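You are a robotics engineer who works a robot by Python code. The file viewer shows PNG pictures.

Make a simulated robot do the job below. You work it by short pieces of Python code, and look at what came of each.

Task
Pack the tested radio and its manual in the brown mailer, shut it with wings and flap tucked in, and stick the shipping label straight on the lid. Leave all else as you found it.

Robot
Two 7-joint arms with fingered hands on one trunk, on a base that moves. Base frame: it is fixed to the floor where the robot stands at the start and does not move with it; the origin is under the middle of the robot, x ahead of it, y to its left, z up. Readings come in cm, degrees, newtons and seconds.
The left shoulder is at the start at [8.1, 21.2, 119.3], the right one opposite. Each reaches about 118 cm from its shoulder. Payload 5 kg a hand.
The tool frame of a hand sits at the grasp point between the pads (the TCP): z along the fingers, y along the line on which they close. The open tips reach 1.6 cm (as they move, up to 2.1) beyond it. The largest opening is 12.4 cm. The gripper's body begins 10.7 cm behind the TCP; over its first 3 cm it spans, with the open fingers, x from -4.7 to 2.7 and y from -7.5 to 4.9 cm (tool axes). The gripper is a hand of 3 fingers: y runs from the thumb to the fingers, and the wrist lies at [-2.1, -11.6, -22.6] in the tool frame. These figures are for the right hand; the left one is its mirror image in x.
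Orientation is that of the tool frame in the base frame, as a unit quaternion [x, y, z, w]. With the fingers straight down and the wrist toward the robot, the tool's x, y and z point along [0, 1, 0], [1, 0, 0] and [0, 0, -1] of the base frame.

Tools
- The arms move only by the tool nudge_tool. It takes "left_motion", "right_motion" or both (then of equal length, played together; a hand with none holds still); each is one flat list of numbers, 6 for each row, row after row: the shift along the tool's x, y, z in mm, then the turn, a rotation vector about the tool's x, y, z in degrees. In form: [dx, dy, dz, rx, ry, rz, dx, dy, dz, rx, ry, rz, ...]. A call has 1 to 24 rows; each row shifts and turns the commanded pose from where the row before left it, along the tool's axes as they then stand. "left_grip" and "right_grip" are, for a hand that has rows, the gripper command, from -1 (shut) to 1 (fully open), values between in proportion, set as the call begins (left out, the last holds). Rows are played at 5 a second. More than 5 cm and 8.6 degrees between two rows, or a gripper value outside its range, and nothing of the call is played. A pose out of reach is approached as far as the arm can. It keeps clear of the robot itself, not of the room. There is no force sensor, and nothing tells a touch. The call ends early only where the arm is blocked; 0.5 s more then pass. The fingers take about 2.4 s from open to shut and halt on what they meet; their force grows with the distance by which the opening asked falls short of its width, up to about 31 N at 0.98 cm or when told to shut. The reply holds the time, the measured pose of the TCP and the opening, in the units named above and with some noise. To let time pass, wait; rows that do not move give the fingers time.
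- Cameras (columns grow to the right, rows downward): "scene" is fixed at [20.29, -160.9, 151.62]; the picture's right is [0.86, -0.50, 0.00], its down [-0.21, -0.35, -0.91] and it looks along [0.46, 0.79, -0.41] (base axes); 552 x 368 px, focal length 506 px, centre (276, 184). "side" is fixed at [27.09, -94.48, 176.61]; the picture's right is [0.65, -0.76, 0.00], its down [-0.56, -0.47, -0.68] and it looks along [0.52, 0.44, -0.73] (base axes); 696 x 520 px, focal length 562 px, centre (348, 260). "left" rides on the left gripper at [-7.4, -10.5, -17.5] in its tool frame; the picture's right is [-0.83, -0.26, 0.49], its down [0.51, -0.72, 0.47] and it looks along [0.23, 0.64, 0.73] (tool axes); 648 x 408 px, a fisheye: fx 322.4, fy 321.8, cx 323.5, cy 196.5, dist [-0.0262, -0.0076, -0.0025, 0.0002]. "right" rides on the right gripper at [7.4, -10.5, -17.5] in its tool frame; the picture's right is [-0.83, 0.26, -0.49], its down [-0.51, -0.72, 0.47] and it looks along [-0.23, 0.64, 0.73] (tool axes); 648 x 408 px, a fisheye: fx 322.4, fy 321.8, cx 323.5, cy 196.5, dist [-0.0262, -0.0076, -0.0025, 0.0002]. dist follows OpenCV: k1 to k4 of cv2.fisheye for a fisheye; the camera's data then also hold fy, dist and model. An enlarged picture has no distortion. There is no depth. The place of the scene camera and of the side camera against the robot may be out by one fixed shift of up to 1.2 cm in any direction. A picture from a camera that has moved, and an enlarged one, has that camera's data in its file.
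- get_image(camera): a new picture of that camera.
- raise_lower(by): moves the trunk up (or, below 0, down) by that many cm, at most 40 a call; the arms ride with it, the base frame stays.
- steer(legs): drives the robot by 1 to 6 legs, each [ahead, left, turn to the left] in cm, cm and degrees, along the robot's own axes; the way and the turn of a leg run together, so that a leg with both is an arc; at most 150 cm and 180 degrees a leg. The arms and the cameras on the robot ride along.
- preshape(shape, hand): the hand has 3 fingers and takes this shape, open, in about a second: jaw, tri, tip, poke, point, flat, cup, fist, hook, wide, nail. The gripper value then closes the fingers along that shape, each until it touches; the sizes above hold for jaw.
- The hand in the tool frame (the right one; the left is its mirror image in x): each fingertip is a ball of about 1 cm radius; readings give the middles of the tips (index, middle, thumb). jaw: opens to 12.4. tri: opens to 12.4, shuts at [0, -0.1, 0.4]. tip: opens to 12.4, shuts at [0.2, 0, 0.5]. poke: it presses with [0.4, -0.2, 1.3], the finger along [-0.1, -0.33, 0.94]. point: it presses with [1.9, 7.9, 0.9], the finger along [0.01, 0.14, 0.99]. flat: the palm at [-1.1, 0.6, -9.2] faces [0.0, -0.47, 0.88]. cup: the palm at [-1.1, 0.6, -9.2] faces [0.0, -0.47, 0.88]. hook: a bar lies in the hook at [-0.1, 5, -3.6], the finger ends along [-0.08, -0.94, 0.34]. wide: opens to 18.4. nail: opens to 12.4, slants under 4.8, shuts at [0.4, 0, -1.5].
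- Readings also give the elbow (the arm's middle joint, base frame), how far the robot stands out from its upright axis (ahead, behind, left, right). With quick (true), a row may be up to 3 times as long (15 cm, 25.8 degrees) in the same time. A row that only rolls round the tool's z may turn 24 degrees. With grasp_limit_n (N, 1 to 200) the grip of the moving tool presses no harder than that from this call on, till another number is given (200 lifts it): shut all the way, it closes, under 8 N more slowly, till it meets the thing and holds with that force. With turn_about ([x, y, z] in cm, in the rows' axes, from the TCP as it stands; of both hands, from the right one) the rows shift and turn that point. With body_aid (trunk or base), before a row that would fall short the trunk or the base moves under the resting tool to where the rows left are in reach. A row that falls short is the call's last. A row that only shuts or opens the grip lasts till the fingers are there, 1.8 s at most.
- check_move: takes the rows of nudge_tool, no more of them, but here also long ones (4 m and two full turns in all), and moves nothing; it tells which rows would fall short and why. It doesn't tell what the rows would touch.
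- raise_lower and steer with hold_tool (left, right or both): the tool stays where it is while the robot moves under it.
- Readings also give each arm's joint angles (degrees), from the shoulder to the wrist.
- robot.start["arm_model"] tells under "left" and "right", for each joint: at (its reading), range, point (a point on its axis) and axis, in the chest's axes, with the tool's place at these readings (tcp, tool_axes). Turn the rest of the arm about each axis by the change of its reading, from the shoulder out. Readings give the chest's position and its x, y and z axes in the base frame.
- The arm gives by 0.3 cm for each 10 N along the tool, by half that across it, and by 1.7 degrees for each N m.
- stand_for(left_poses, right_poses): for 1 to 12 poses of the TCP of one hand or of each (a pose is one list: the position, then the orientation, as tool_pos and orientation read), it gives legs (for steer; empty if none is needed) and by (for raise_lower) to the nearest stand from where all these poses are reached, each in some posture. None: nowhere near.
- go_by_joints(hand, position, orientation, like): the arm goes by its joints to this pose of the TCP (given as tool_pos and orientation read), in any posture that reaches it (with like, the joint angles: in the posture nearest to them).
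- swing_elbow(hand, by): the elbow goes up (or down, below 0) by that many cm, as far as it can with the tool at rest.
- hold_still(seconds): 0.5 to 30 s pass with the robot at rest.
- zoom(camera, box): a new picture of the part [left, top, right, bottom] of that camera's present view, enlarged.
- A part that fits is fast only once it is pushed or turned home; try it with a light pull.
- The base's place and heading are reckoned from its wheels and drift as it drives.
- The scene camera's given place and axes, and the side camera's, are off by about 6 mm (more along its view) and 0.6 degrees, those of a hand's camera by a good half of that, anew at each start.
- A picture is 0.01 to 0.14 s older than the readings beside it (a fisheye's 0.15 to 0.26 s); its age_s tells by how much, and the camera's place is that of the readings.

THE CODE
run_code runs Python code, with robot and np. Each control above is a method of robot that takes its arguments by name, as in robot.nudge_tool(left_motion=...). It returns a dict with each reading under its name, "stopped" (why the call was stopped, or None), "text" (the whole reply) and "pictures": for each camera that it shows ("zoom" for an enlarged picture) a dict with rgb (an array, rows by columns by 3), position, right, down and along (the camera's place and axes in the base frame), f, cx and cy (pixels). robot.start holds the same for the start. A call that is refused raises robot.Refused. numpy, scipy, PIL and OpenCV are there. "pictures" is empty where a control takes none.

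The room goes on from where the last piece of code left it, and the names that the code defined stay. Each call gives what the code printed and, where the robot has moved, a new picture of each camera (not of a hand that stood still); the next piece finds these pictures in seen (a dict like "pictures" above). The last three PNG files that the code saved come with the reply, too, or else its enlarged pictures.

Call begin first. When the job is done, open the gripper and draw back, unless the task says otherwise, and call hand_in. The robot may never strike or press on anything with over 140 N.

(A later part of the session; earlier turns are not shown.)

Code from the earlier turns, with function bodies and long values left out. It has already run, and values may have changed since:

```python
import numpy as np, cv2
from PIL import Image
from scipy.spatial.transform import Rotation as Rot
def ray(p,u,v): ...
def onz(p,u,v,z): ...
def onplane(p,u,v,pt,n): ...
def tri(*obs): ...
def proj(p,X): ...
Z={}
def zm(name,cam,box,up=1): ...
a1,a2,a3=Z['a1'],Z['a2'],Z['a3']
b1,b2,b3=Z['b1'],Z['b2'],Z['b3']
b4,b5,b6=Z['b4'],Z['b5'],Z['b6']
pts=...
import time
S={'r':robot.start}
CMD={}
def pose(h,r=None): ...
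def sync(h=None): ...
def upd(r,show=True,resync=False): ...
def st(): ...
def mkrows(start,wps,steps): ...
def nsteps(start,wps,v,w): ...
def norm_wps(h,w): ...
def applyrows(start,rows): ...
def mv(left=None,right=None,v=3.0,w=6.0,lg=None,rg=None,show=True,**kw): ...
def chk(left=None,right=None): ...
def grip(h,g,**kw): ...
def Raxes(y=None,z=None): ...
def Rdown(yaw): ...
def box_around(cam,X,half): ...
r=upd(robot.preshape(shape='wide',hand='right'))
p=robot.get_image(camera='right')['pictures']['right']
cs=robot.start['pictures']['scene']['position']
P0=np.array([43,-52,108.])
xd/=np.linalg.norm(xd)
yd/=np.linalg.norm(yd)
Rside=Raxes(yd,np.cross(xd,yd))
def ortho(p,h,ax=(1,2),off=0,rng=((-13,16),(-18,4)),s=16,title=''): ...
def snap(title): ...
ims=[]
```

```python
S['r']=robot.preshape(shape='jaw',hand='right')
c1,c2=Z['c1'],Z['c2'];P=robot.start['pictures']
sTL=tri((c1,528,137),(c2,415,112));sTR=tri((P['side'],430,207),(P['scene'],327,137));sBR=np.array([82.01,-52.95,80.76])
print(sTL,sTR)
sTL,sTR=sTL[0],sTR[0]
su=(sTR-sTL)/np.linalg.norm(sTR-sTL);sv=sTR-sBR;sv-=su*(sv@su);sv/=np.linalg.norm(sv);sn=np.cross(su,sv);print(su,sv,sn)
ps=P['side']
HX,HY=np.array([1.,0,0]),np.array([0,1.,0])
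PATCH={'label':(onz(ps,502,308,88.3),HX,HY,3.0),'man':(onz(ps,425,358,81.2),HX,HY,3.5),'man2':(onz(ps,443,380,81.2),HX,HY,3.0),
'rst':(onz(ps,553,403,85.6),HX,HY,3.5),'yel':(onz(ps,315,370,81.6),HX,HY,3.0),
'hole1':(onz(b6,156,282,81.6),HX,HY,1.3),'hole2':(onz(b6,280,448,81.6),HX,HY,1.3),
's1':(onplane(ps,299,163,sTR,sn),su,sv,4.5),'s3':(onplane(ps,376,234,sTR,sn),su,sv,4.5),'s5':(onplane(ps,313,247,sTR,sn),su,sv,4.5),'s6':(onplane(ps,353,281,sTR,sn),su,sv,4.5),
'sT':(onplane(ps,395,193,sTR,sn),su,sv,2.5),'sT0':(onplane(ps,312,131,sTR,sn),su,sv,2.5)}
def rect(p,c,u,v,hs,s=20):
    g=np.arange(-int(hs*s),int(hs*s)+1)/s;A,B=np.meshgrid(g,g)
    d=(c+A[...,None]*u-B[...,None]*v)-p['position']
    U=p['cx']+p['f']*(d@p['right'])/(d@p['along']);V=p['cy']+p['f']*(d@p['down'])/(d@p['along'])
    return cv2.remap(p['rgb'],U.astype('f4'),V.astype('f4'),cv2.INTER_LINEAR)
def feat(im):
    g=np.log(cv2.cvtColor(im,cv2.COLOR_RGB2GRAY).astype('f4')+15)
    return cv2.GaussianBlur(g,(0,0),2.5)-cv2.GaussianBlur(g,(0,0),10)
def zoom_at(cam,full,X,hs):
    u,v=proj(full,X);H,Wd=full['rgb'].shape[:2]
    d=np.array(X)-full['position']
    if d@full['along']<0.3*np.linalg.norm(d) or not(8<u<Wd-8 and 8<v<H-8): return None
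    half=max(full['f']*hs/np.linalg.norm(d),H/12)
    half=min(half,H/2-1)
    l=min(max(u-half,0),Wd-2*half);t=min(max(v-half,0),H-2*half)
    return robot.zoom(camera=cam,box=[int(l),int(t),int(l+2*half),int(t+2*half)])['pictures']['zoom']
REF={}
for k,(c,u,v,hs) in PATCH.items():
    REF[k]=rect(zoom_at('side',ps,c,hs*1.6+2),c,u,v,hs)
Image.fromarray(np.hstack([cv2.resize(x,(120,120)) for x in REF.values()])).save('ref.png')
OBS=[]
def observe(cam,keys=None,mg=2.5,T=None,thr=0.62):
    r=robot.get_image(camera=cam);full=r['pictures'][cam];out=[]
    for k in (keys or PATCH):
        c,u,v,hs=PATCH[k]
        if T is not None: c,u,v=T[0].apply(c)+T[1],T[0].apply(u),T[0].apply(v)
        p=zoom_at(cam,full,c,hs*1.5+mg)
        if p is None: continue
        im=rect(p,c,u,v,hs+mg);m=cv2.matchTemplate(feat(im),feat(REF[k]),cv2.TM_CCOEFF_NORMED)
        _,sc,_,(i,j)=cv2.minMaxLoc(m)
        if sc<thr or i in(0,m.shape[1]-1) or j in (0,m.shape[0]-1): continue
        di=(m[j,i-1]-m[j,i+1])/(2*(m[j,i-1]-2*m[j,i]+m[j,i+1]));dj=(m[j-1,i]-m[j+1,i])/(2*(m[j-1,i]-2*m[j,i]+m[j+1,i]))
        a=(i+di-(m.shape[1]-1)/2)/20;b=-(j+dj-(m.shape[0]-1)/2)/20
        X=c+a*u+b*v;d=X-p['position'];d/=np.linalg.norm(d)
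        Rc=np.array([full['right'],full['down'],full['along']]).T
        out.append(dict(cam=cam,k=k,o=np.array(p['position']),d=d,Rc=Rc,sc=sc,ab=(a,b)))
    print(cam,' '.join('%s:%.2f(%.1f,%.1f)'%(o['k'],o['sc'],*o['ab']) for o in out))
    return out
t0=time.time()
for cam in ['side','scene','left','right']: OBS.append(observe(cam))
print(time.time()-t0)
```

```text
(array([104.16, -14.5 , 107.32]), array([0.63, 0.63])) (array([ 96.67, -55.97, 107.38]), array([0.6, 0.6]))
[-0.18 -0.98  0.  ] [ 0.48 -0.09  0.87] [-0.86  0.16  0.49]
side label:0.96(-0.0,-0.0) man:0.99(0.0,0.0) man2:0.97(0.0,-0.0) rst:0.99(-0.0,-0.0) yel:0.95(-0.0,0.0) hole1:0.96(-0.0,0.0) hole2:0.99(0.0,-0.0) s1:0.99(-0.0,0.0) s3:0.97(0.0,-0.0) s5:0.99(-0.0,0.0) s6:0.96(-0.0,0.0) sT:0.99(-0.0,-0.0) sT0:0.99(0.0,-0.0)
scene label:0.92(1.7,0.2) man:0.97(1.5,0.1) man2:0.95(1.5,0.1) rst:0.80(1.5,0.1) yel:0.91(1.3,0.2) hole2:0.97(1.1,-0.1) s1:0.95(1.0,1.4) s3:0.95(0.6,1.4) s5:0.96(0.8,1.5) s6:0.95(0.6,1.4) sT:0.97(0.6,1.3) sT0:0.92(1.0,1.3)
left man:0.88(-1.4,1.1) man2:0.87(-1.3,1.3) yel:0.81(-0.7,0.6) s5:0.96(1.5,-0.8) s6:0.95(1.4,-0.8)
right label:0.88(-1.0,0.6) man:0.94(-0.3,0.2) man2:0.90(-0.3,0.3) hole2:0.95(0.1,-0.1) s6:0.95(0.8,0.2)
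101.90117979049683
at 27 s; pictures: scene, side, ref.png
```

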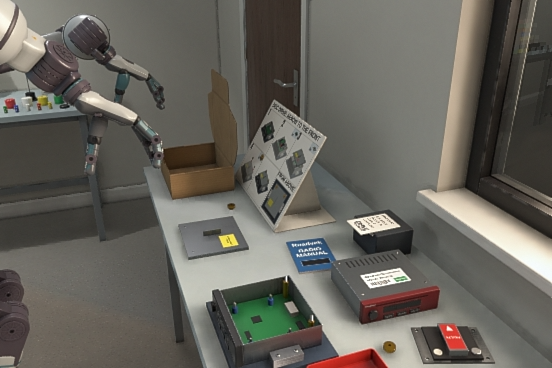

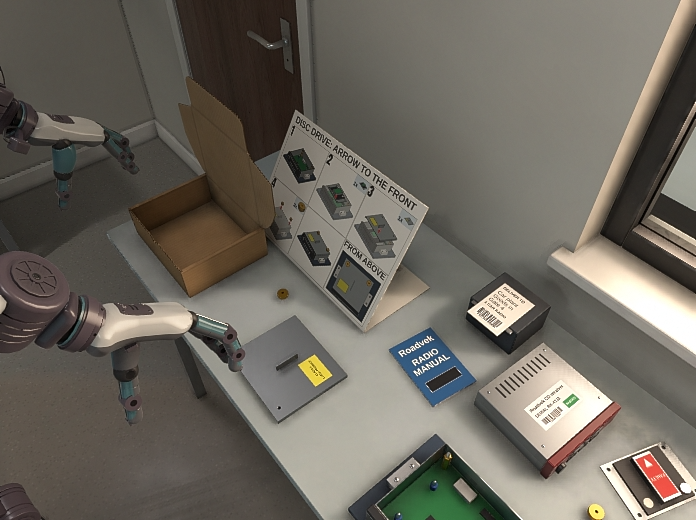

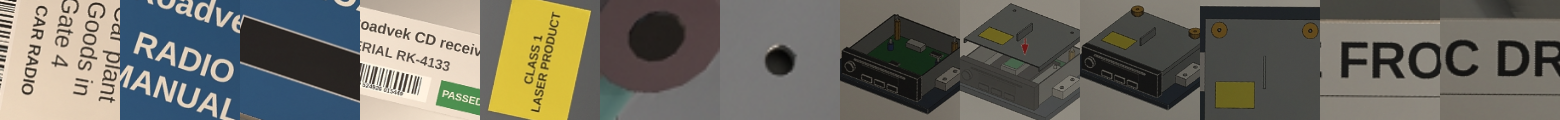

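```python
PATCH.pop('hole1');OBS=[[o for o in ob if o['k']!='hole1'] for ob in OBS]
chk(right=[((62,-62,110),Rdown(0)),((72,-85,108),Rdown(-15))],left=[((62,-22,112),Rdown(10)),((62,12,110),Rdown(10))])
mv(right=((62,-62,110),Rdown(0)))
OBS.append(observe('right',['label','man','man2','yel','hole2','s3','s5','s6','sT']))
mv(right=((72,-88,108),Rdown(-15)))
OBS.append(observe('right',['label','man','man2','yel','rst','s6','s3']))
```

```text
every row is in reach
left fingertips at the last pose, as now bent (base frame): [[69.1, 12.5, 109.6], [68.6, 15.0, 109.5], [54.8, 10.9, 109.8]]
right fingertips at the last pose, as now bent (base frame): [[79.1, -86.0, 107.6], [78.6, -88.3, 107.5], [65.1, -83.1, 107.8]]
L [ 60.01  -5.32 107.44] err [ 0.04 -0.03 -0.03] [0. 0. 0.] w 12.36 elb [ 51.53  40.46 123.27] q [ 125   28  -79  126   63 -102   92]
R [ 61.96 -62.19 109.86] err [-0.04 -0.19 -0.14] [ 0.08  0.08 -0.16] w 11.5 elb [  6.22 -66.29 135.4 ] q [ 49 111 -20 105 103 -48  10]
 t 31.2 base [-0.04, 0.08, -0.1] chest [6.36, 0.07, 120.31]
right man:0.96(-0.1,-0.1) man2:0.93(-0.1,-0.1) yel:0.94(0.1,-0.4) hole2:0.98(0.3,-0.4) s3:0.96(0.7,-0.0) s5:0.98(0.8,0.0) s6:0.96(0.8,0.1) sT:0.97(0.8,-0.1)
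L [ 60.01  -5.29 107.45] err [ 0.04  0.   -0.02] [0. 0. 0.] w 12.36 elb [ 51.53  40.46 123.27] q [ 125   28  -79  126   63 -102   92]
R [ 72.25 -87.86 108.03] err [0.25 0.14 0.03] [ 0.07 -0.09  0.05] w 11.5 elb [ 22.08 -65.09 132.5 ] q [ -6 112  20  55 124 -49 -14]
 t 35.2 base [-0.04, 0.08, -0.1] chest [6.37, 0.1, 120.27]
right label:0.93(-0.0,-0.4) man:0.96(0.0,-0.6) man2:0.95(0.1,-0.5) rst:0.94(0.0,-0.2) s6:0.96(0.7,0.0) s3:0.96(0.7,0.0)
at 36 s; pictures: scene, right, side, 128_zoom.png, 129_zoom.png, 130_zoom.png
```

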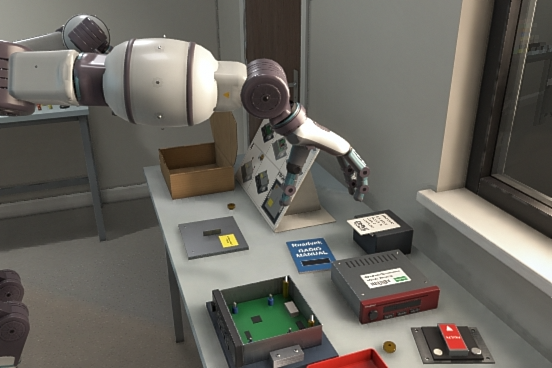

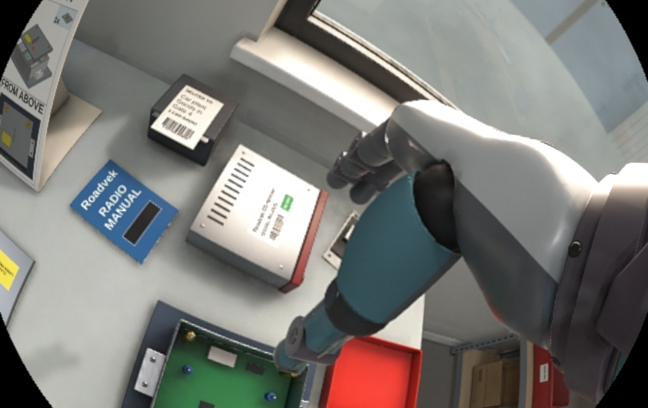

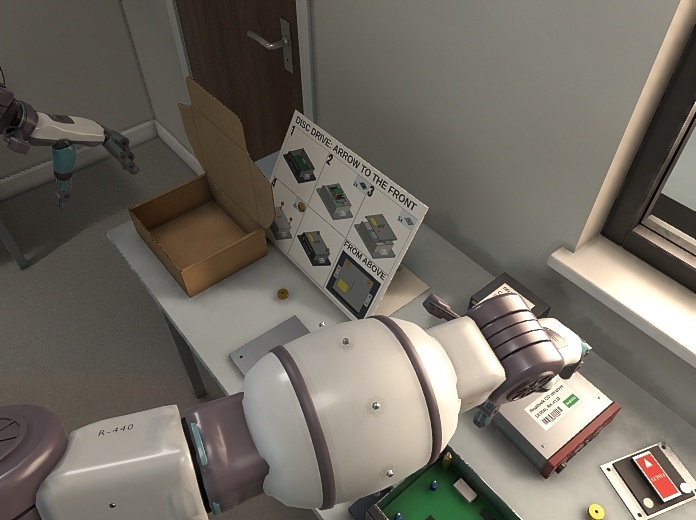

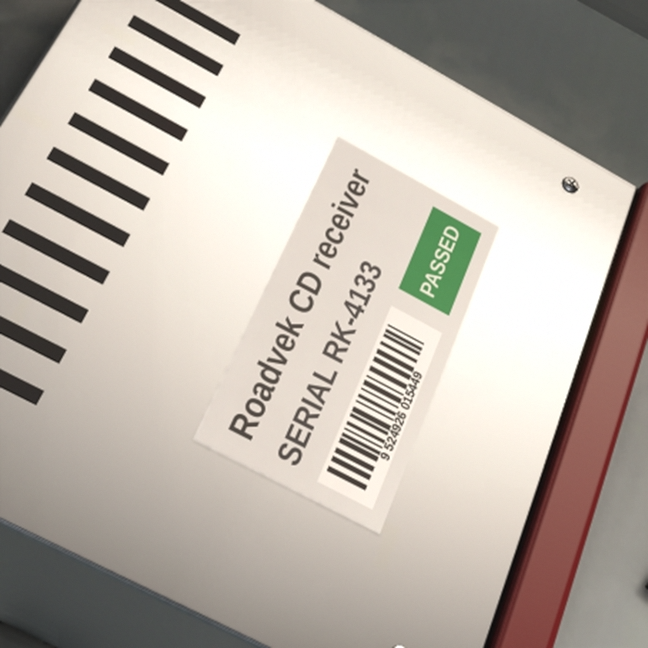

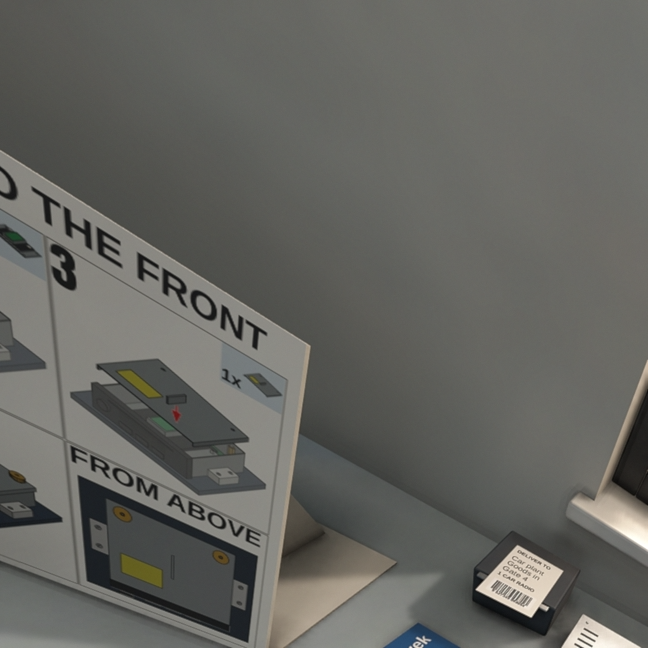

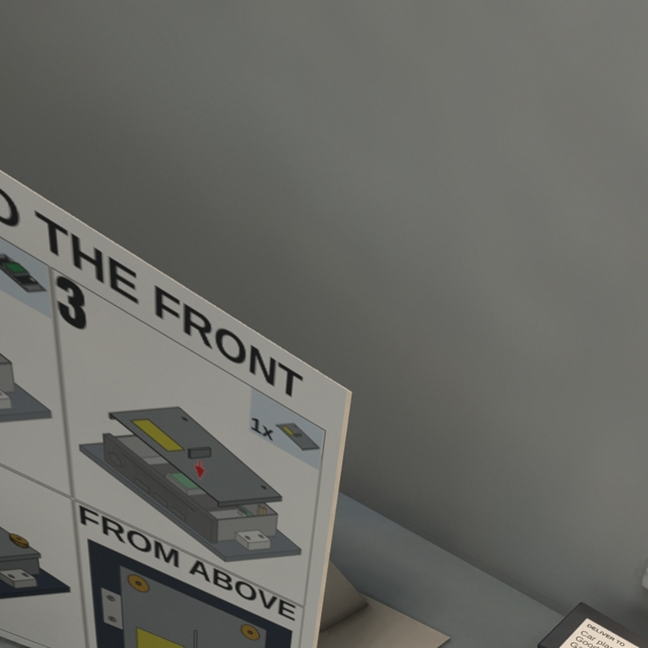

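```python
Z['e1']=zm('e1','right',[130,60,350,310])
mv(right=((68,-80,110),Rdown(45)),rg=1)
OBS.append(observe('right',['label','man','man2','yel','hole2','s3','s5','s6','sT','s1']))
mv(right=((66,-72,112),Rdown(-60)))
OBS.append(observe('right',['label','man','man2','yel','rst','s6']))
mv(right=((50,-60,112),Rdown(0)))
mv(left=((62,-18,112),Rdown(-25)))
OBS.append(observe('left',['label','man','man2','yel','hole2','rst','s3','s5','s6','sT']))
```

```text
L [ 59.99  -5.29 107.46] err [ 0.02  0.   -0.01] [0. 0. 0.] w 12.36 elb [ 51.55  40.74 123.29] q [ 125   28  -79  126   63 -102   92]
R [ 68.08 -79.97 109.96] err [ 0.08  0.03 -0.04] [-0.03 -0.36 -0.03] w 11.5 elb [ 24.79 -65.05 130.04] q [-18 112  39  45 144 -82 -77]
 t 40.9 base [-0.04, 0.08, -0.1] chest [6.35, 0.12, 120.27]
right man:0.95(-0.4,-0.1) man2:0.95(-0.4,-0.1) yel:0.89(-0.2,-0.3) hole2:0.98(-0.0,-0.4) s3:0.96(-0.0,-0.3) s5:0.97(-0.3,-0.4) s6:0.97(-0.2,-0.3) sT:0.98(0.1,-0.3)
L [ 60.    -5.25 107.46] err [ 0.03  0.04 -0.01] [0. 0. 0.] w 12.36 elb [ 51.86  40.54 122.92] q [ 125   28  -79  126   64 -102   92]
R [ 66.22 -72.19 112.13] err [ 0.22 -0.19  0.13] [-0.19 -0.17 -0.2 ] w 11.5 elb [ 14.3  -67.15 131.49] q [ 18 105  17  95  70 -80  72]
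 t 46.2 base [-0.04, 0.08, -0.1] chest [6.42, 0.01, 119.98]
right label:0.92(-0.3,-0.4) man:0.96(0.1,-0.7) man2:0.95(0.2,-0.6) yel:0.93(0.1,-1.1) rst:0.95(-0.0,-0.6)
L [ 59.97  -5.28 107.49] err [0.   0.01 0.02] [0. 0. 0.] w 12.36 elb [ 51.64  40.47 123.1 ] q [ 125   28  -79  126   63 -102   92]
R [ 50.16 -60.05 111.99] err [ 0.16 -0.05 -0.01] [-0.32 -0.32  0.24] w 11.5 elb [  9.45 -65.73 101.06] q [  27   65   48  119   75 -103    9]
 t 49.3 base [-0.04, 0.08, -0.1] chest [6.42, -0.06, 120.12]
L [ 62.03 -17.69 112.03] err [0.03 0.31 0.03] [-0.04 -0.16 -0.  ] w 12.36 elb [ 54.6   32.1  124.61] q [127  17 -76 113  66 -89  69]
R [ 50.17 -60.01 111.99] err [ 0.17 -0.01 -0.01] [-0.24 -0.08  0.16] w 11.5 elb [  9.77 -65.67 101.2 ] q [  28   65   48  118   76 -103    9]
 t 50.9 base [-0.04, 0.08, -0.1] chest [6.36, 0.06, 120.01]
left label:0.82(-2.1,1.5) man:0.88(-1.4,0.9) man2:0.88(-1.3,1.1) yel:0.83(-0.7,0.5) hole2:0.96(-0.2,0.5) s3:0.96(1.2,-0.8) s5:0.97(1.3,-0.6) s6:0.95(1.3,-0.7) sT:0.97(1.2,-0.9)
at 52 s; pictures: scene, right, left, side, e1.png
```

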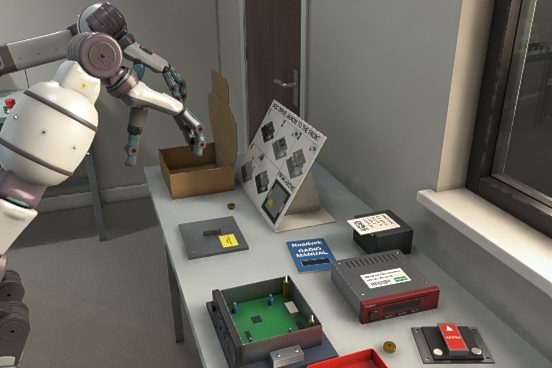

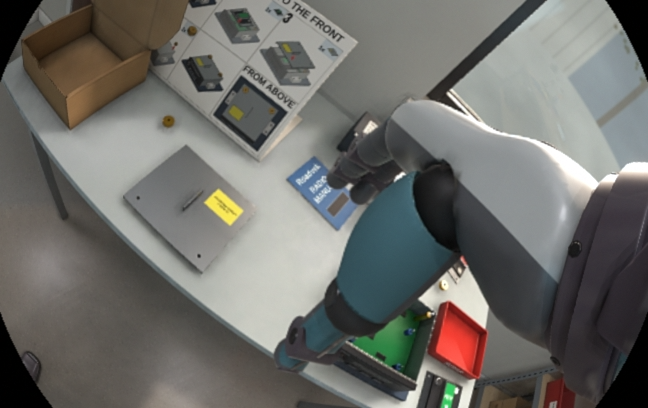

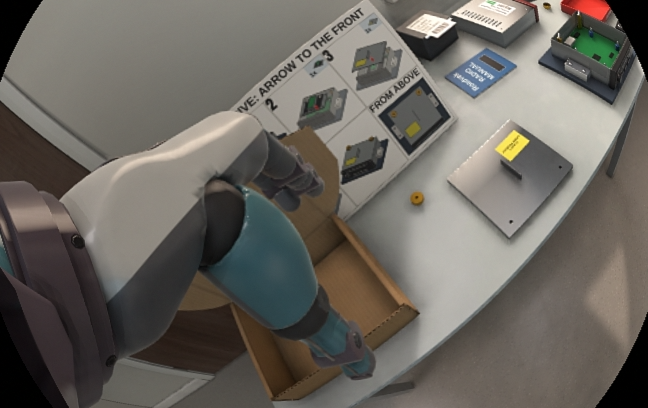

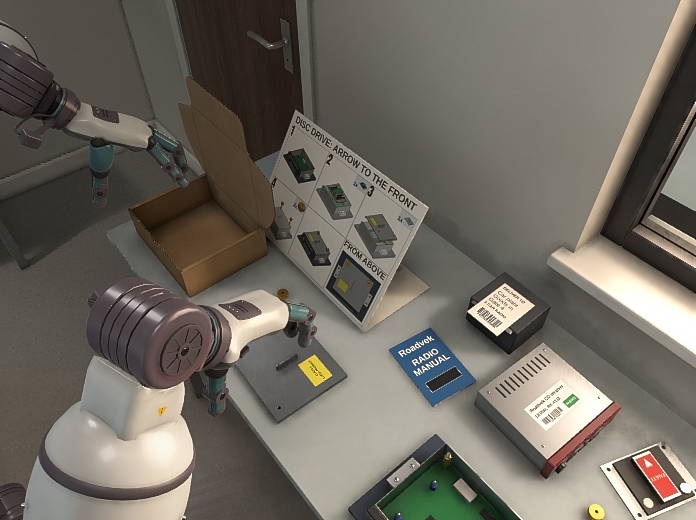

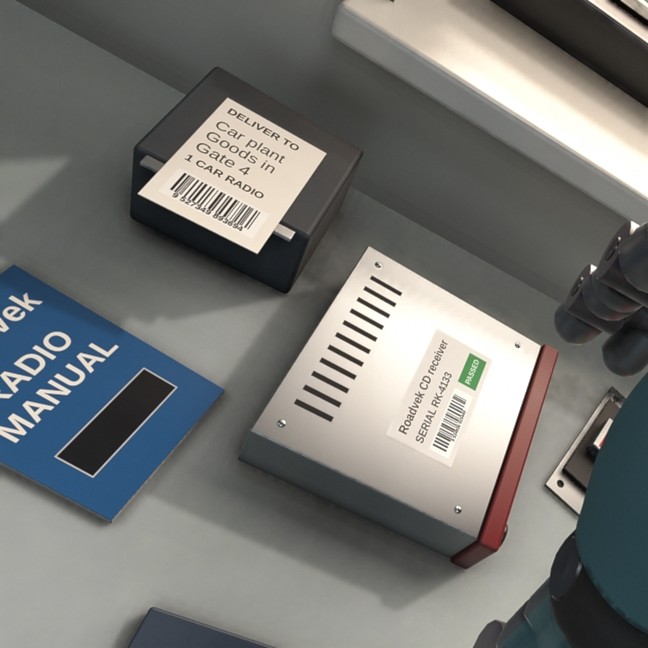

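```python
mv(right=((45,-75,112),Rdown(-10)))
mv(left=((66,-28,112),Rdown(-5)))
OBS.append(observe('left',['label','man','man2','yel','hole2','rst','s3','s5','s6','sT']))
mv(left=((62,-20,112),Rdown(-65)))
OBS.append(observe('left',['label','man','man2','yel','hole2','rst']))
from scipy.optimize import least_squares
keys=list(PATCH);cams=['side','scene','left','right']
def BA(OBS):
    nv=len(OBS)
    def un(x):
        L={k:PATCH[k][0]+x[3*i:3*i+3] for i,k in enumerate(keys)};o=3*len(keys)
        C={c:x[o+6*i:o+6*i+6] for i,c in enumerate(cams)};o+=24
        return L,C,x[o:].reshape(nv,6)
    def res(x,rep=False):
        L,C,V=un(x);out=[]
        for j,ob in enumerate(OBS):
            e=[]
            for o in ob:
                c=C[o['cam']]+V[j];Rc=o['Rc']
                oo=o['o']+Rc@c[:3];d=Rot.from_rotvec(Rc@np.radians(c[3:])).apply(o['d'])
                w=L[o['k']]-oo;n=np.linalg.norm(w);r=np.cross(w,d)
                out+=list(r/(0.03+0.0005*n));e.append(np.linalg.norm(r))
            if rep: print(ob[0]['cam'],np.array(e),V[j])
        for c in cams:
            s=(0.8,0.6) if c in('side','scene') else (0.35,0.35)
            out+=list(C[c][:3]/s[0])+list(C[c][3:]/s[1])
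        for j,ob in enumerate(OBS):
            s=(0.001,0.001) if ob[0]['cam'] in('side','scene') else (0.05,0.1)
            out+=list(V[j][:3]/s[0])+list(V[j][3:]/s[1])
        for k in keys: out+=list((L[k]-PATCH[k][0])/5)
        return np.array(out)
    s=least_squares(res,np.zeros(3*len(keys)+24+6*nv),loss='soft_l1',f_scale=2);res(s.x,True)
    return un(s.x)[:2]
LM,CAL=BA(OBS)
for k in keys: print(k,LM[k],LM[k]-PATCH[k][0])
print(CAL)
```

```text
L [ 62.01 -17.74 112.  ] err [0.01 0.26 0.  ] [-0.04 -0.16 -0.  ] w 12.36 elb [ 54.4   32.37 124.68] q [126  18 -76 113  66 -89  69]
R [ 45.03 -74.83 112.01] err [0.03 0.17 0.01] [ 0.09  0.07 -0.07] w 11.5 elb [  5.36 -65.85 101.64] q [  17   64   64  106   71 -103   -1]
 t 55.6 base [-0.04, 0.08, -0.1] chest [6.26, -0.02, 120.36]
L [ 65.96 -27.96 112.09] err [-0.04  0.04  0.09] [ 0.07 -0.25 -0.11] w 12.36 elb [ 55.41  18.53 127.16] q [129   1 -80  96  62 -98  85]
R [ 45.05 -74.85 111.98] err [ 0.05  0.15 -0.02] [-0.15  0.18  0.1 ] w 11.5 elb [  5.36 -65.85 101.64] q [  17   64   64  106   71 -103   -1]
 t 57.5 base [-0.04, 0.07, -0.1] chest [6.28, -0.04, 120.35]
left label:0.86(-1.6,0.7) man:0.91(-0.9,0.3) man2:0.90(-0.8,0.4) yel:0.92(-0.4,-0.1) hole2:0.98(-0.1,0.0) rst:0.92(-1.1,1.1) s3:0.96(1.2,-0.6) s5:0.98(1.3,-0.5) s6:0.96(1.2,-0.6) sT:0.97(1.2,-0.8)
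L [ 61.73 -19.89 112.01] err [-0.27  0.11  0.01] [-0.16  0.2  -0.04] w 12.36 elb [ 54.19  33.4  120.44] q [121  19 -71 107  82 -74  24]
R [ 45.04 -74.84 112.  ] err [0.04 0.16 0.  ] [-0.15  0.18  0.1 ] w 11.5 elb [  5.39 -65.81 101.58] q [  17   64   64  106   71 -103   -1]
 t 61.8 base [-0.04, 0.08, -0.1] chest [6.44, -0.1, 120.05]
left label:0.83(-2.0,1.5) man:0.89(-1.3,0.9) man2:0.89(-1.2,1.1) yel:0.89(-0.7,0.5) hole2:0.97(-0.4,0.7) rst:0.85(-1.6,1.9)
side [0.04 0.02 0.03 0.01 0.04 0.01 0.   0.03 0.01 0.01 0.02 0.  ] [ 0.  0.  0. -0. -0.  0.]
scene [0.03 0.02 0.02 0.01 0.06 0.02 0.   0.02 0.02 0.04 0.02 0.  ] [-0.  0.  0. -0. -0.  0.]
left [0.02 0.04 0.05 0.05 0.04] [-0.01 -0.01 -0.01  0.02 -0.05  0.03]
right [0.05 0.01 0.01 0.03 0.01] [-0.01  0.01 -0.01  0.02 -0.02 -0.02]
right [0.03 0.03 0.03 0.02 0.02 0.04 0.02 0.02] [-0.01 -0.01  0.    0.04  0.    0.01]
right [0.12 0.05 0.02 0.03 0.01 0.02] [-0.    0.01  0.   -0.04 -0.01 -0.02]
right [0.01 0.02 0.03 0.02 0.02 0.02 0.04 0.  ] [ 0.01  0.01  0.01 -0.03  0.05 -0.02]
right [0.1  0.1  0.12 0.11 0.12] [ 0.   -0.01 -0.01 -0.01 -0.    0.05]
left [0.01 0.12 0.09 0.09 0.11 0.05 0.03 0.04 0.05] [ 0.03 -0.01 -0.    0.01  0.05 -0.1 ]
left [0.02 0.02 0.04 0.02 0.04 0.07 0.02 0.02 0.02 0.03] [ 0.    0.02 -0.   -0.05  0.07  0.06]
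left [0.03 0.02 0.03 0.01 0.04 0.07] [-0.02 -0.01  0.    0.02 -0.07 -0.01]
label [ 99.19 -73.83  87.51] [-0.13 -0.51 -0.79]
man [ 83.96 -66.79  80.51] [-0.16 -0.53 -0.69]
man2 [ 82.15 -72.33  80.5 ] [-0.12 -0.55 -0.7 ]
rst [ 88.26 -90.96  85.01] [-0.24 -0.53 -0.59]
yel [ 67.66 -52.13  80.86] [-0.11 -0.53 -0.74]
hole2 [ 57.46 -52.47  80.85] [-0.05 -0.47 -0.75]
s1 [ 97.46 -21.04  98.08] [-0.57 -1.14 -0.24]
s3 [ 91.81 -47.53  96.96] [-0.64 -1.   -0.03]
s5 [ 88.23 -33.02  86.32] [-0.71 -1.19  0.13]
s6 [ 86.02 -46.39  86.83] [-0.72 -1.05  0.19]
sT [ 96.4  -48.21 105.01] [-0.61 -0.96 -0.19]
sT0 [101.32 -21.89 104.89] [-0.52 -1.06 -0.38]
{'side': array([ 0.43,  0.33,  0.37, -0.24, -0.03,  0.11]), 'scene': array([-0.32,  0.57,  0.36, -0.33, -0.24,  0.34]), 'left': array([-0.29,  0.06, -0.34,  0.21,  0.01, -0.31]), 'right': array([-0.12,  0.24, -0.23, -0.34,  0.18,  0.01])}
at 63 s; pictures: scene, right, left, side, 182_zoom.png, 183_zoom.png, 184_zoom.png
```

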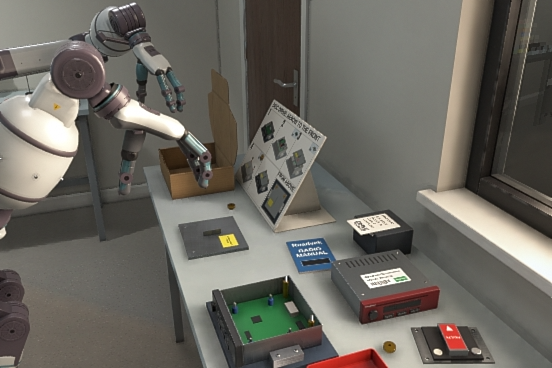

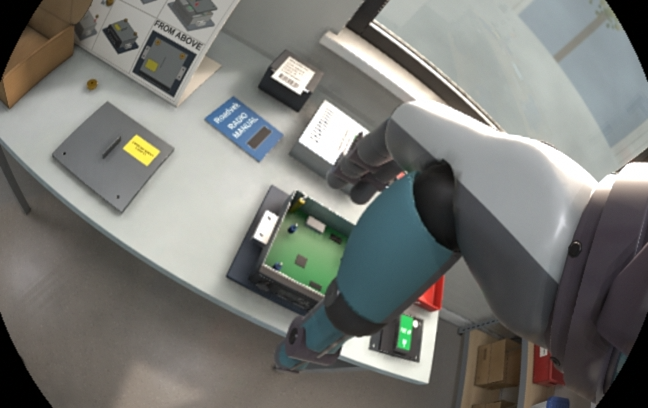

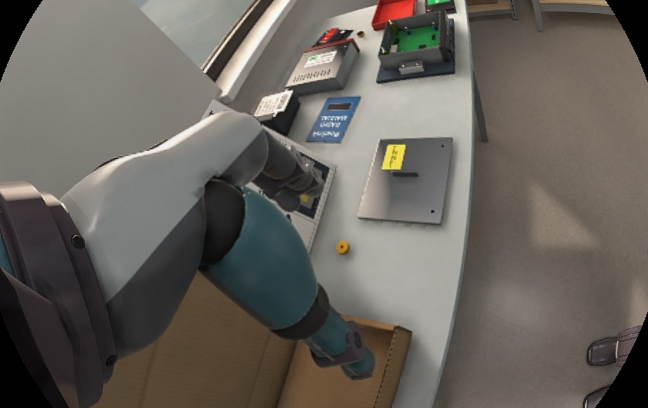

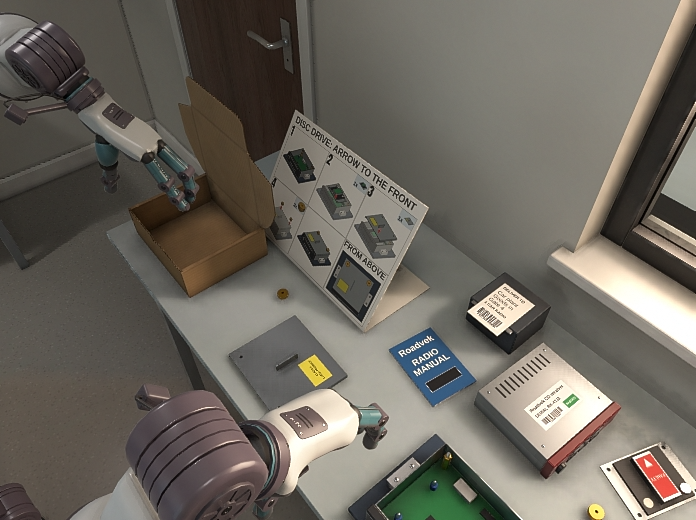

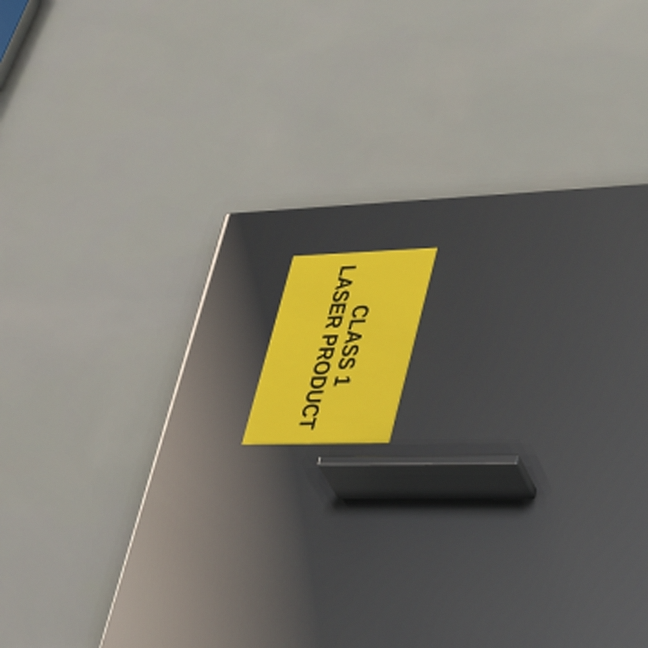

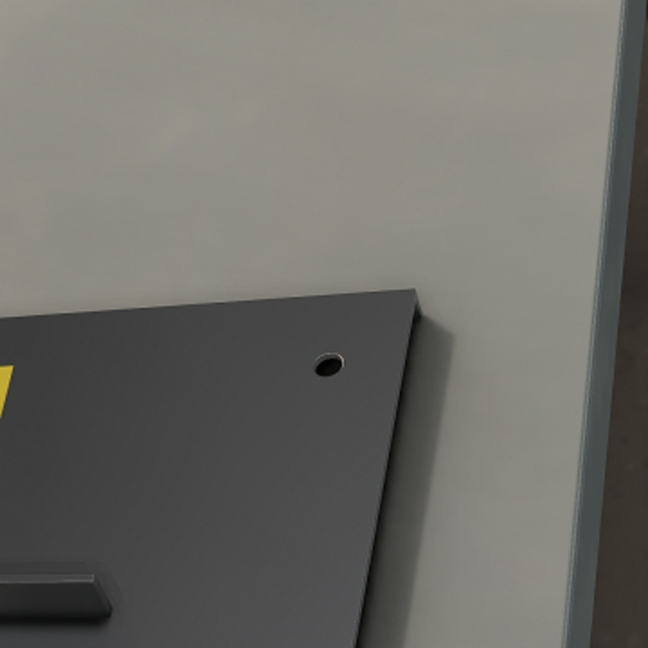

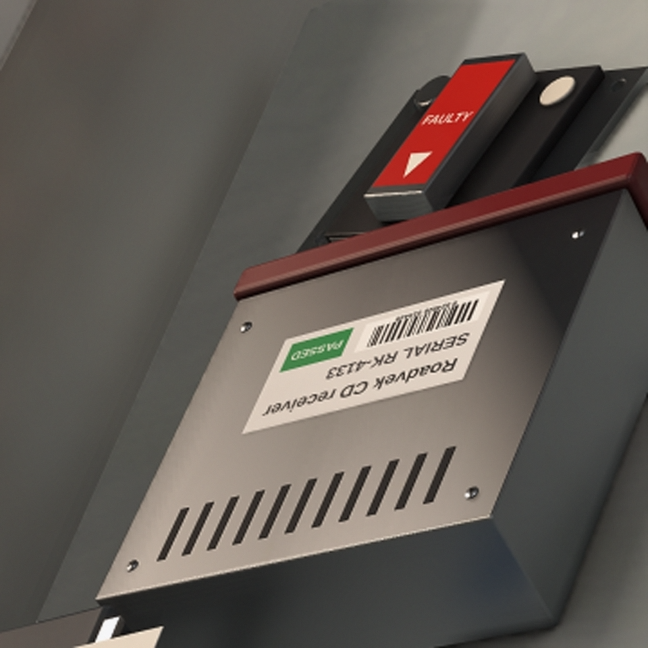

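```python
DR={'R':Rot.identity(),'t':np.zeros(3)}   # world = DR.R*reported + DR.t
def fix(p,cam,full=None):
    full=full or p
    Rc=np.array([full['right'],full['down'],full['along']]).T;c=CAL[cam]
    q=dict(p);dR=Rot.from_rotvec(Rc@np.radians(c[3:]))
    q['position']=np.array(p['position'])+Rc@c[:3]
    for k in('right','down','along'): q[k]=dR.apply(p[k])
    if cam in('left','right'):
        q['position']=DR['R'].apply(q['position'])+DR['t']
        for k in('right','down','along'): q[k]=DR['R'].apply(q[k])
    return q
P=robot.start['pictures']
for n,cam in dict(a1='scene',a2='side',a3='left',b1='side',b2='scene',b3='side',b4='scene',b5='scene',b6='side',c1='side',c2='scene',c3='left').items():
    Z[n]=fix(Z[n],cam,P[cam]);globals()[n]=Z[n]
def full(cam):
    f=robot.get_image(camera=cam)['pictures'][cam];return f
def gam(im,g=0.75): return (255*(im/255.)**g).astype('u1')
def zm(name,cam,box,g=0.75,save=True):
    f=full(cam) if cam in('left','right') else P[cam]
    p=fix(robot.zoom(camera=cam,box=[int(b) for b in box])['pictures']['zoom'],cam,f);Z[name]=p;globals()[name]=p
    if save: Image.fromarray(gam(p['rgb'],g)).save(name+'.png')
    return p
def za(name,cam,X,hs,g=0.75,save=True):
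    f=full(cam) if cam in('left','right') else P[cam]
    ff=fix(f,cam);u,v=proj(ff,X);H,Wd=f['rgb'].shape[:2]
    half=min(max(f['f']*hs/np.linalg.norm(np.array(X)-ff['position']),H/14),H/2-1);hw=half*(Wd/H if cam in('side','scene') else 1)
    l=min(max(u-hw,0),Wd-2*hw);t=min(max(v-half,0),H-2*half)
    p=fix(robot.zoom(camera=cam,box=[int(l),int(t),int(l+2*hw),int(t+2*half)])['pictures']['zoom'],cam,f);Z[name]=p;globals()[name]=p
    if save: Image.fromarray(gam(p['rgb'],g)).save(name+'.png')
    return p
print('shoes',onz(seen['left'],612,352,3),onz(P['right'],50,380,3))
pts={'FRbot':[(a1,172,342),(a2,311,512),(a3,523,402)],
'FRtop':[(a1,165,282),(a2,279,417),(a3,514,347)],
'FLtop':[(a1,138,218),(a2,82,181)],
'BRbot':[(a1,324,319),(a2,599,351)],
'BRtop':[(a1,321,263),(a2,586,255),(a3,387,99)],
'BLtop':[(a1,275,202),(a2,370,50)],
'BLin':[(a1,277,253),(a2,391,146),(a3,139,281)],
'r_BL':[(b1,116,198),(b2,79,97)],
'r_BR':[(b1,326,41),(b2,326,54)],
'r_BLbot':[(b1,101,240),(b2,77,163)],
'r_FLtop':[(b1,360,447),(b2,192,250)],
'r_FRtop':[(b1,579,253),(b2,478,197)],
'r_FLbot':[(b1,336,485),(b2,192,330)],
'knob':[(b1,386,452),(b2,235,296)],
's1':[(b1,148,203),(b2,106,104)],
's2':[(b1,329,66),(b2,319,66)],
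's3':[(b1,508,220),(b2,424,173)],
's4':[(b1,324,377),(b2,193,218)]}
for k,v in pts.items(): print(k,*tri(*v))
mv(left=[((60,-5,112),Rdown(-20)),((70,8,108),Rdown(-5))])
za('f1','left',(76,-8,85),17)
```

```text
shoes [ 0.71 -8.44  3.  ] [  3.93 -10.08   3.  ]
FRbot [ 63.8  -18.52  80.  ] [0.04 0.06 0.06]
FRtop [ 63.71 -18.61  88.59] [0.05 0.08 0.04]
FLtop [68.39  6.59 88.34] [0. 0.]
BRbot [ 83.93 -22.15  79.94] [0.03 0.03]
BRtop [ 83.94 -22.16  88.18] [0.05 0.15 0.11]
BLtop [88.44  3.04 88.18] [0.05 0.05]
BLin [87.9   2.27 80.38] [0.1  0.14 0.07]
r_BL [ 81.78 -79.55  84.95] [0.06 0.06]
r_BR [ 99.03 -83.61  84.84] [0.02 0.02]
r_BLbot [ 81.96 -79.44  79.75] [0.07 0.07]
r_FLtop [ 77.21 -96.38  85.79] [0.05 0.05]
r_FRtop [  94.98 -100.6    85.38] [0.08 0.08]
r_FLbot [ 77.66 -96.43  80.06] [0.02 0.02]
knob [ 79.63 -97.57  82.46] [0.01 0.01]
s1 [ 82.73 -81.08  84.94] [0. 0.]
s2 [ 97.5  -84.58  84.91] [0.01 0.01]
s3 [ 94.64 -96.82  84.93] [0. 0.]
s4 [ 79.85 -93.28  84.97] [0.04 0.04]
L [ 69.91   8.4  108.12] err [-0.09  0.4   0.12] [ 0.17  0.15 -0.27] w 12.36 elb [ 44.5   52.24 120.69] q [122  45 -76 119  64 -89  67]
R [ 45.04 -74.83 112.02] err [0.04 0.17 0.02] [-0.15  0.18  0.1 ] w 11.5 elb [  5.5  -65.58 101.37] q [  17   64   64  106   71 -103   -1]
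 t 67.9 base [-0.04, 0.08, -0.1] chest [6.44, -0.1, 120.04]
at 68 s; pictures: scene, left, side, f1.png
```

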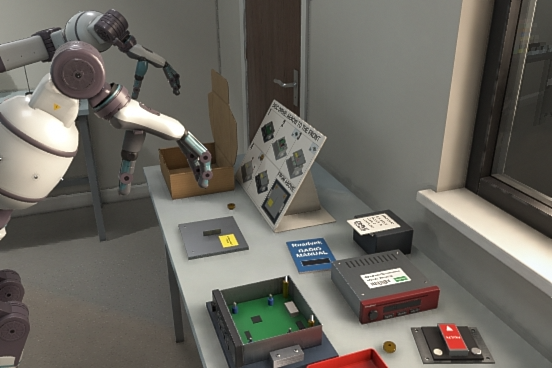

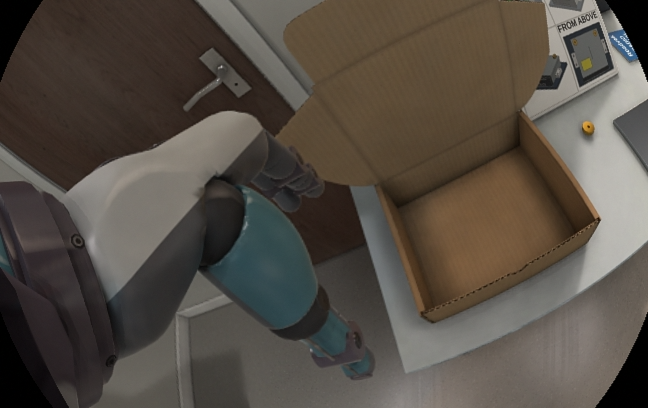

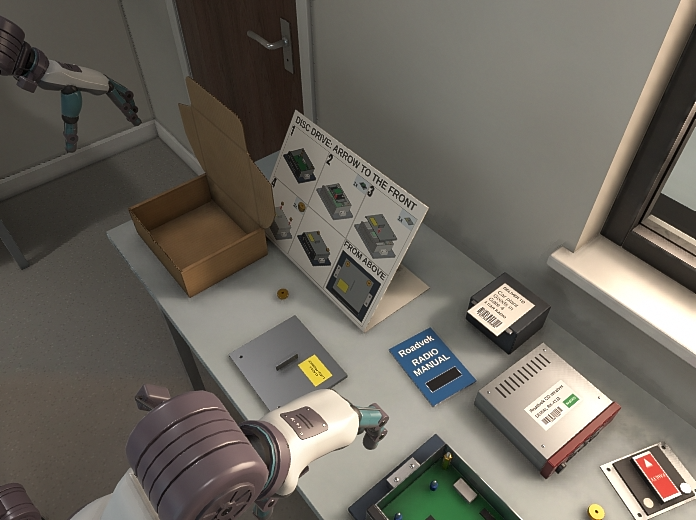

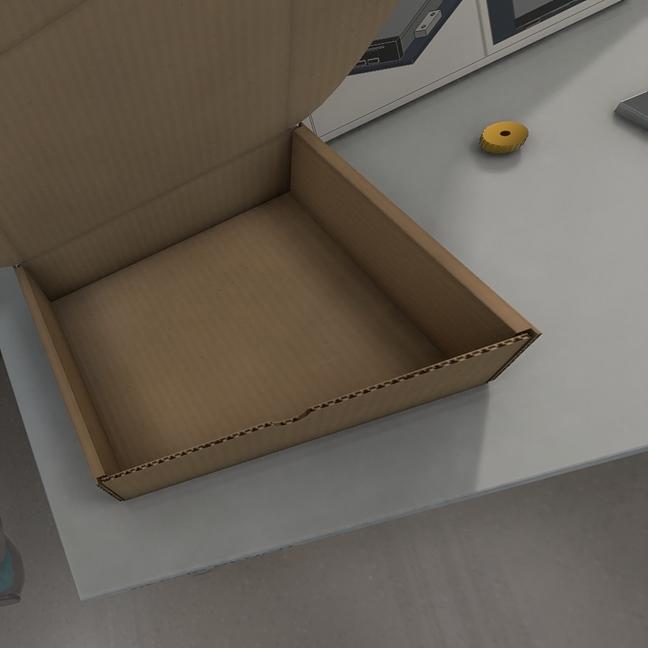

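```python
BOX={'yaw':-10.35}
def Rz(a): return Rot.from_euler('z',a,degrees=True)
BOX['o']=np.array([63.78,-18.55,80.0])+Rz(-10.35).apply([0,25.63/2,0])  # front centre, bottom, outer
def toB(X): return Rz(BOX['yaw']).inv().apply(np.array(X,float)-BOX['o'])
def frB(x): return Rz(BOX['yaw']).apply(np.array(x,float))+BOX['o']
for n,(u,v,z) in dict(FLi=(105,477,88.3),FLo=(96,482,88.3),FRi=(517,335,88.3),FRo=(542,335,88.3),BRi=(293,130,88.3),BRo=(303,124,88.3),BLi=(24,265,88.3),BLo=(16,267,88.3),fBR=(290,190,80.3),fBL=(51,300,80.3),bFL=(123,501,80),bFR=(488,384,80),notch=(295,419,87.5),tabcorner=(80,601,80),tabedge=(640,445,80)).items(): print(n,toB(onz(f1,u,v,z)))
za('f2','left',(88,-10,102),24)
za('f3','left',(64,-17,88),4)
za('f4','left',(69,6,88),4)
```

```text
FLi [ 0.07 12.2   8.3 ]
FLo [-0.05 12.91  8.3 ]
FRi [  0.08 -12.01   8.3 ]
FRo [ -0.34 -12.85   8.3 ]
BRi [ 20.02 -12.12   8.3 ]
BRo [ 20.11 -12.93   8.3 ]
BLi [19.92 11.94  8.3 ]
BLo [20.13 12.71  8.3 ]
fBR [ 20.07 -12.17   0.3 ]
fBL [20.24 11.82  0.3 ]
bFL [-0.13 12.81  0.  ]
bFR [ -0.24 -12.69   0.  ]
notch [-0.15 -0.21  7.5 ]
tabcorner [-5.89 18.85  0.  ]
tabedge [ -5.74 -16.16   0.  ]
at 71 s; pictures: f2.png, f3.png, f4.png
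```

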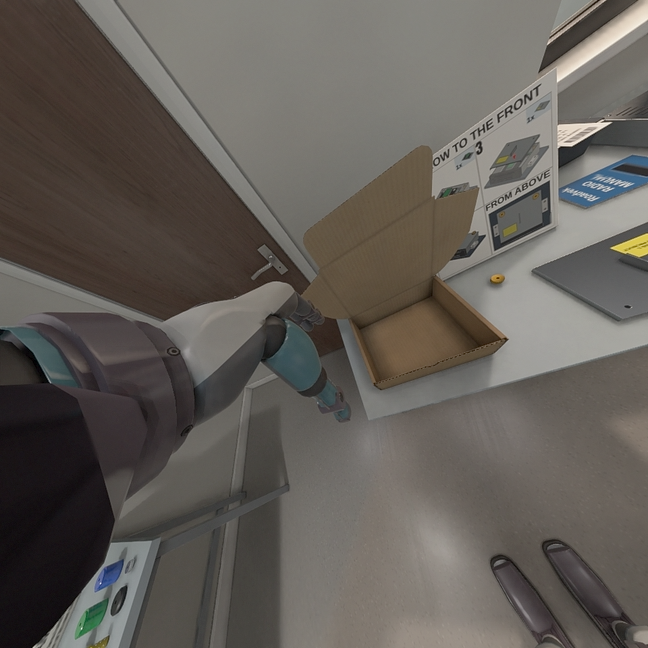

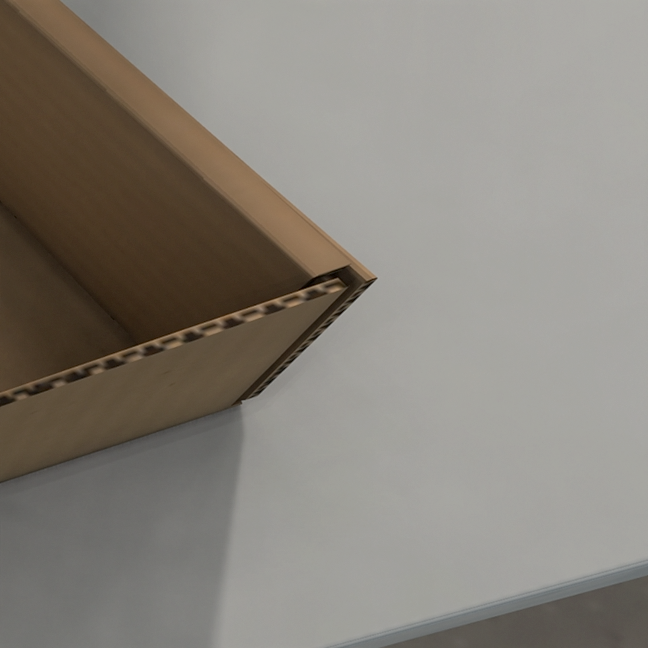

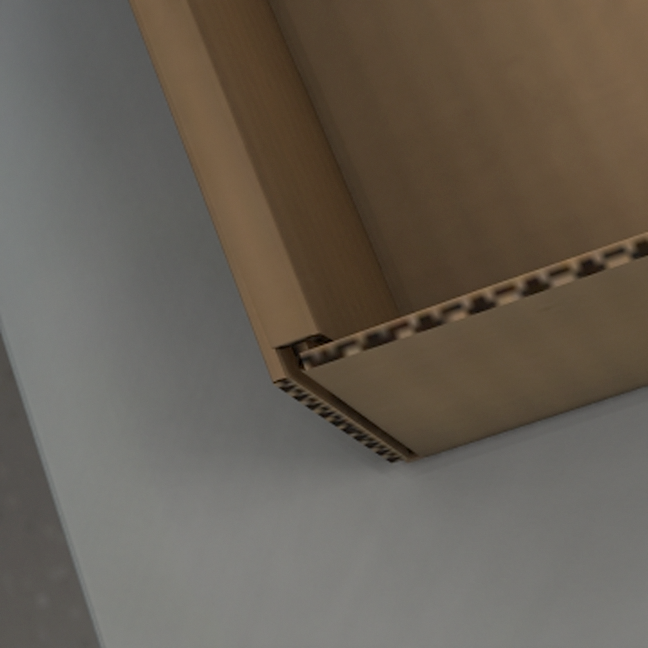

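```python
mv(left=((50,22,112),Rdown(0)),right=((50,-30,112),Rdown(0)))
for sh in ['flat','cup','hook']:
    S['r']=robot.preshape(shape=sh,hand='right');print(sh)
    for g in [1,0.6,0.2,-0.2,-0.6,-1]:
        grip('right',g)
    grip('right',1)
```

```text
L [ 51.58  21.24 111.84] err [ 1.58 -0.76 -0.16] [-0.08  0.41 -0.49] w 12.36 elb [ 28.33  64.85 122.06] q [124  68 -67 144  78 -94  72]
R [ 50.04 -29.92 112.11] err [0.04 0.08 0.11] [ 0.16 -0.32 -0.16] w 11.5 elb [ 13.25 -68.05 128.61] q [ 16 100  38 144  82 -77  62]
 t 77.8 base [-0.04, 0.08, -0.1] chest [6.26, -0.12, 120.43]
flat
right w 11.9 [[1.59, 11.81, -3.04], [-1.46, 13.1, -2.45], [5.41, 6.77, -5.81]] None
right w 11.9 [[1.59, 11.81, -3.04], [-1.46, 13.1, -2.45], [5.09, 6.9, -5.87]] None
right w 11.9 [[1.59, 11.81, -3.04], [-1.46, 13.1, -2.45], [5.09, 6.9, -5.87]] None
right w 11.9 [[1.59, 11.81, -3.04], [-1.46, 13.1, -2.45], [5.09, 6.9, -5.87]] None
right w 11.9 [[1.59, 11.81, -3.04], [-1.46, 13.1, -2.45], [5.09, 6.9, -5.87]] None
right w 11.9 [[1.59, 11.81, -3.04], [-1.46, 13.1, -2.45], [5.09, 6.9, -5.87]] None
right w 11.9 [[1.59, 11.81, -3.04], [-1.46, 13.1, -2.45], [5.09, 6.9, -5.87]] None
cup
right w 5.82 [[2.47, 12.18, -3.52], [-1.41, 13.45, -2.91], [6.83, 4.82, -4.28]] None
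right w 5.06 [[2.42, 11.31, -2.26], [-1.42, 12.85, -2.07], [6.72, 5.02, -4.36]] None
right w 4.35 [[2.35, 10.68, -1.79], [-1.42, 11.94, -1.19], [6.72, 5.02, -4.36]] None
right w 2.42 [[2.31, 9.99, -1.37], [-1.28, 11.0, -0.58], [6.72, 4.89, -4.32]] None
right w 1.21 [[2.07, 8.46, -0.48], [-1.31, 9.36, 0.26], [6.72, 4.89, -4.32]] None
right w 0.02 [[1.57, 4.73, 0.27], [-1.41, 5.19, 1.1], [6.72, 4.89, -4.32]] None
right w 5.77 [[2.7, 12.23, -3.53], [-1.33, 13.54, -2.89], [6.72, 4.89, -4.32]] None
hook
right w 3.99 [[1.19, 4.19, -1.97], [-1.58, 4.68, -1.22], [6.22, 5.92, -5.13]] None
right w 3.27 [[1.02, 2.85, -2.61], [-1.47, 3.34, -1.99], [6.15, 5.88, -5.09]] None
right w 2.37 [[1.14, 1.81, -3.48], [-1.51, 2.0, -2.9], [5.78, 6.08, -5.15]] None
right w 1.62 [[1.05, 1.21, -4.49], [-1.5, 1.25, -3.91], [6.07, 6.08, -5.21]] None
right w 0.95 [[1.11, 0.69, -5.31], [-1.37, 0.83, -4.82], [5.14, 6.39, -5.32]] None
right w 0.01 [[1.11, 0.38, -6.93], [-1.37, 0.46, -6.63], [5.14, 6.37, -5.26]] None
right w 4.0 [[1.02, 4.13, -2.07], [-1.42, 4.61, -1.15], [6.2, 5.9, -5.23]] None
at 127 s; pictures: scene, right, left, side
```

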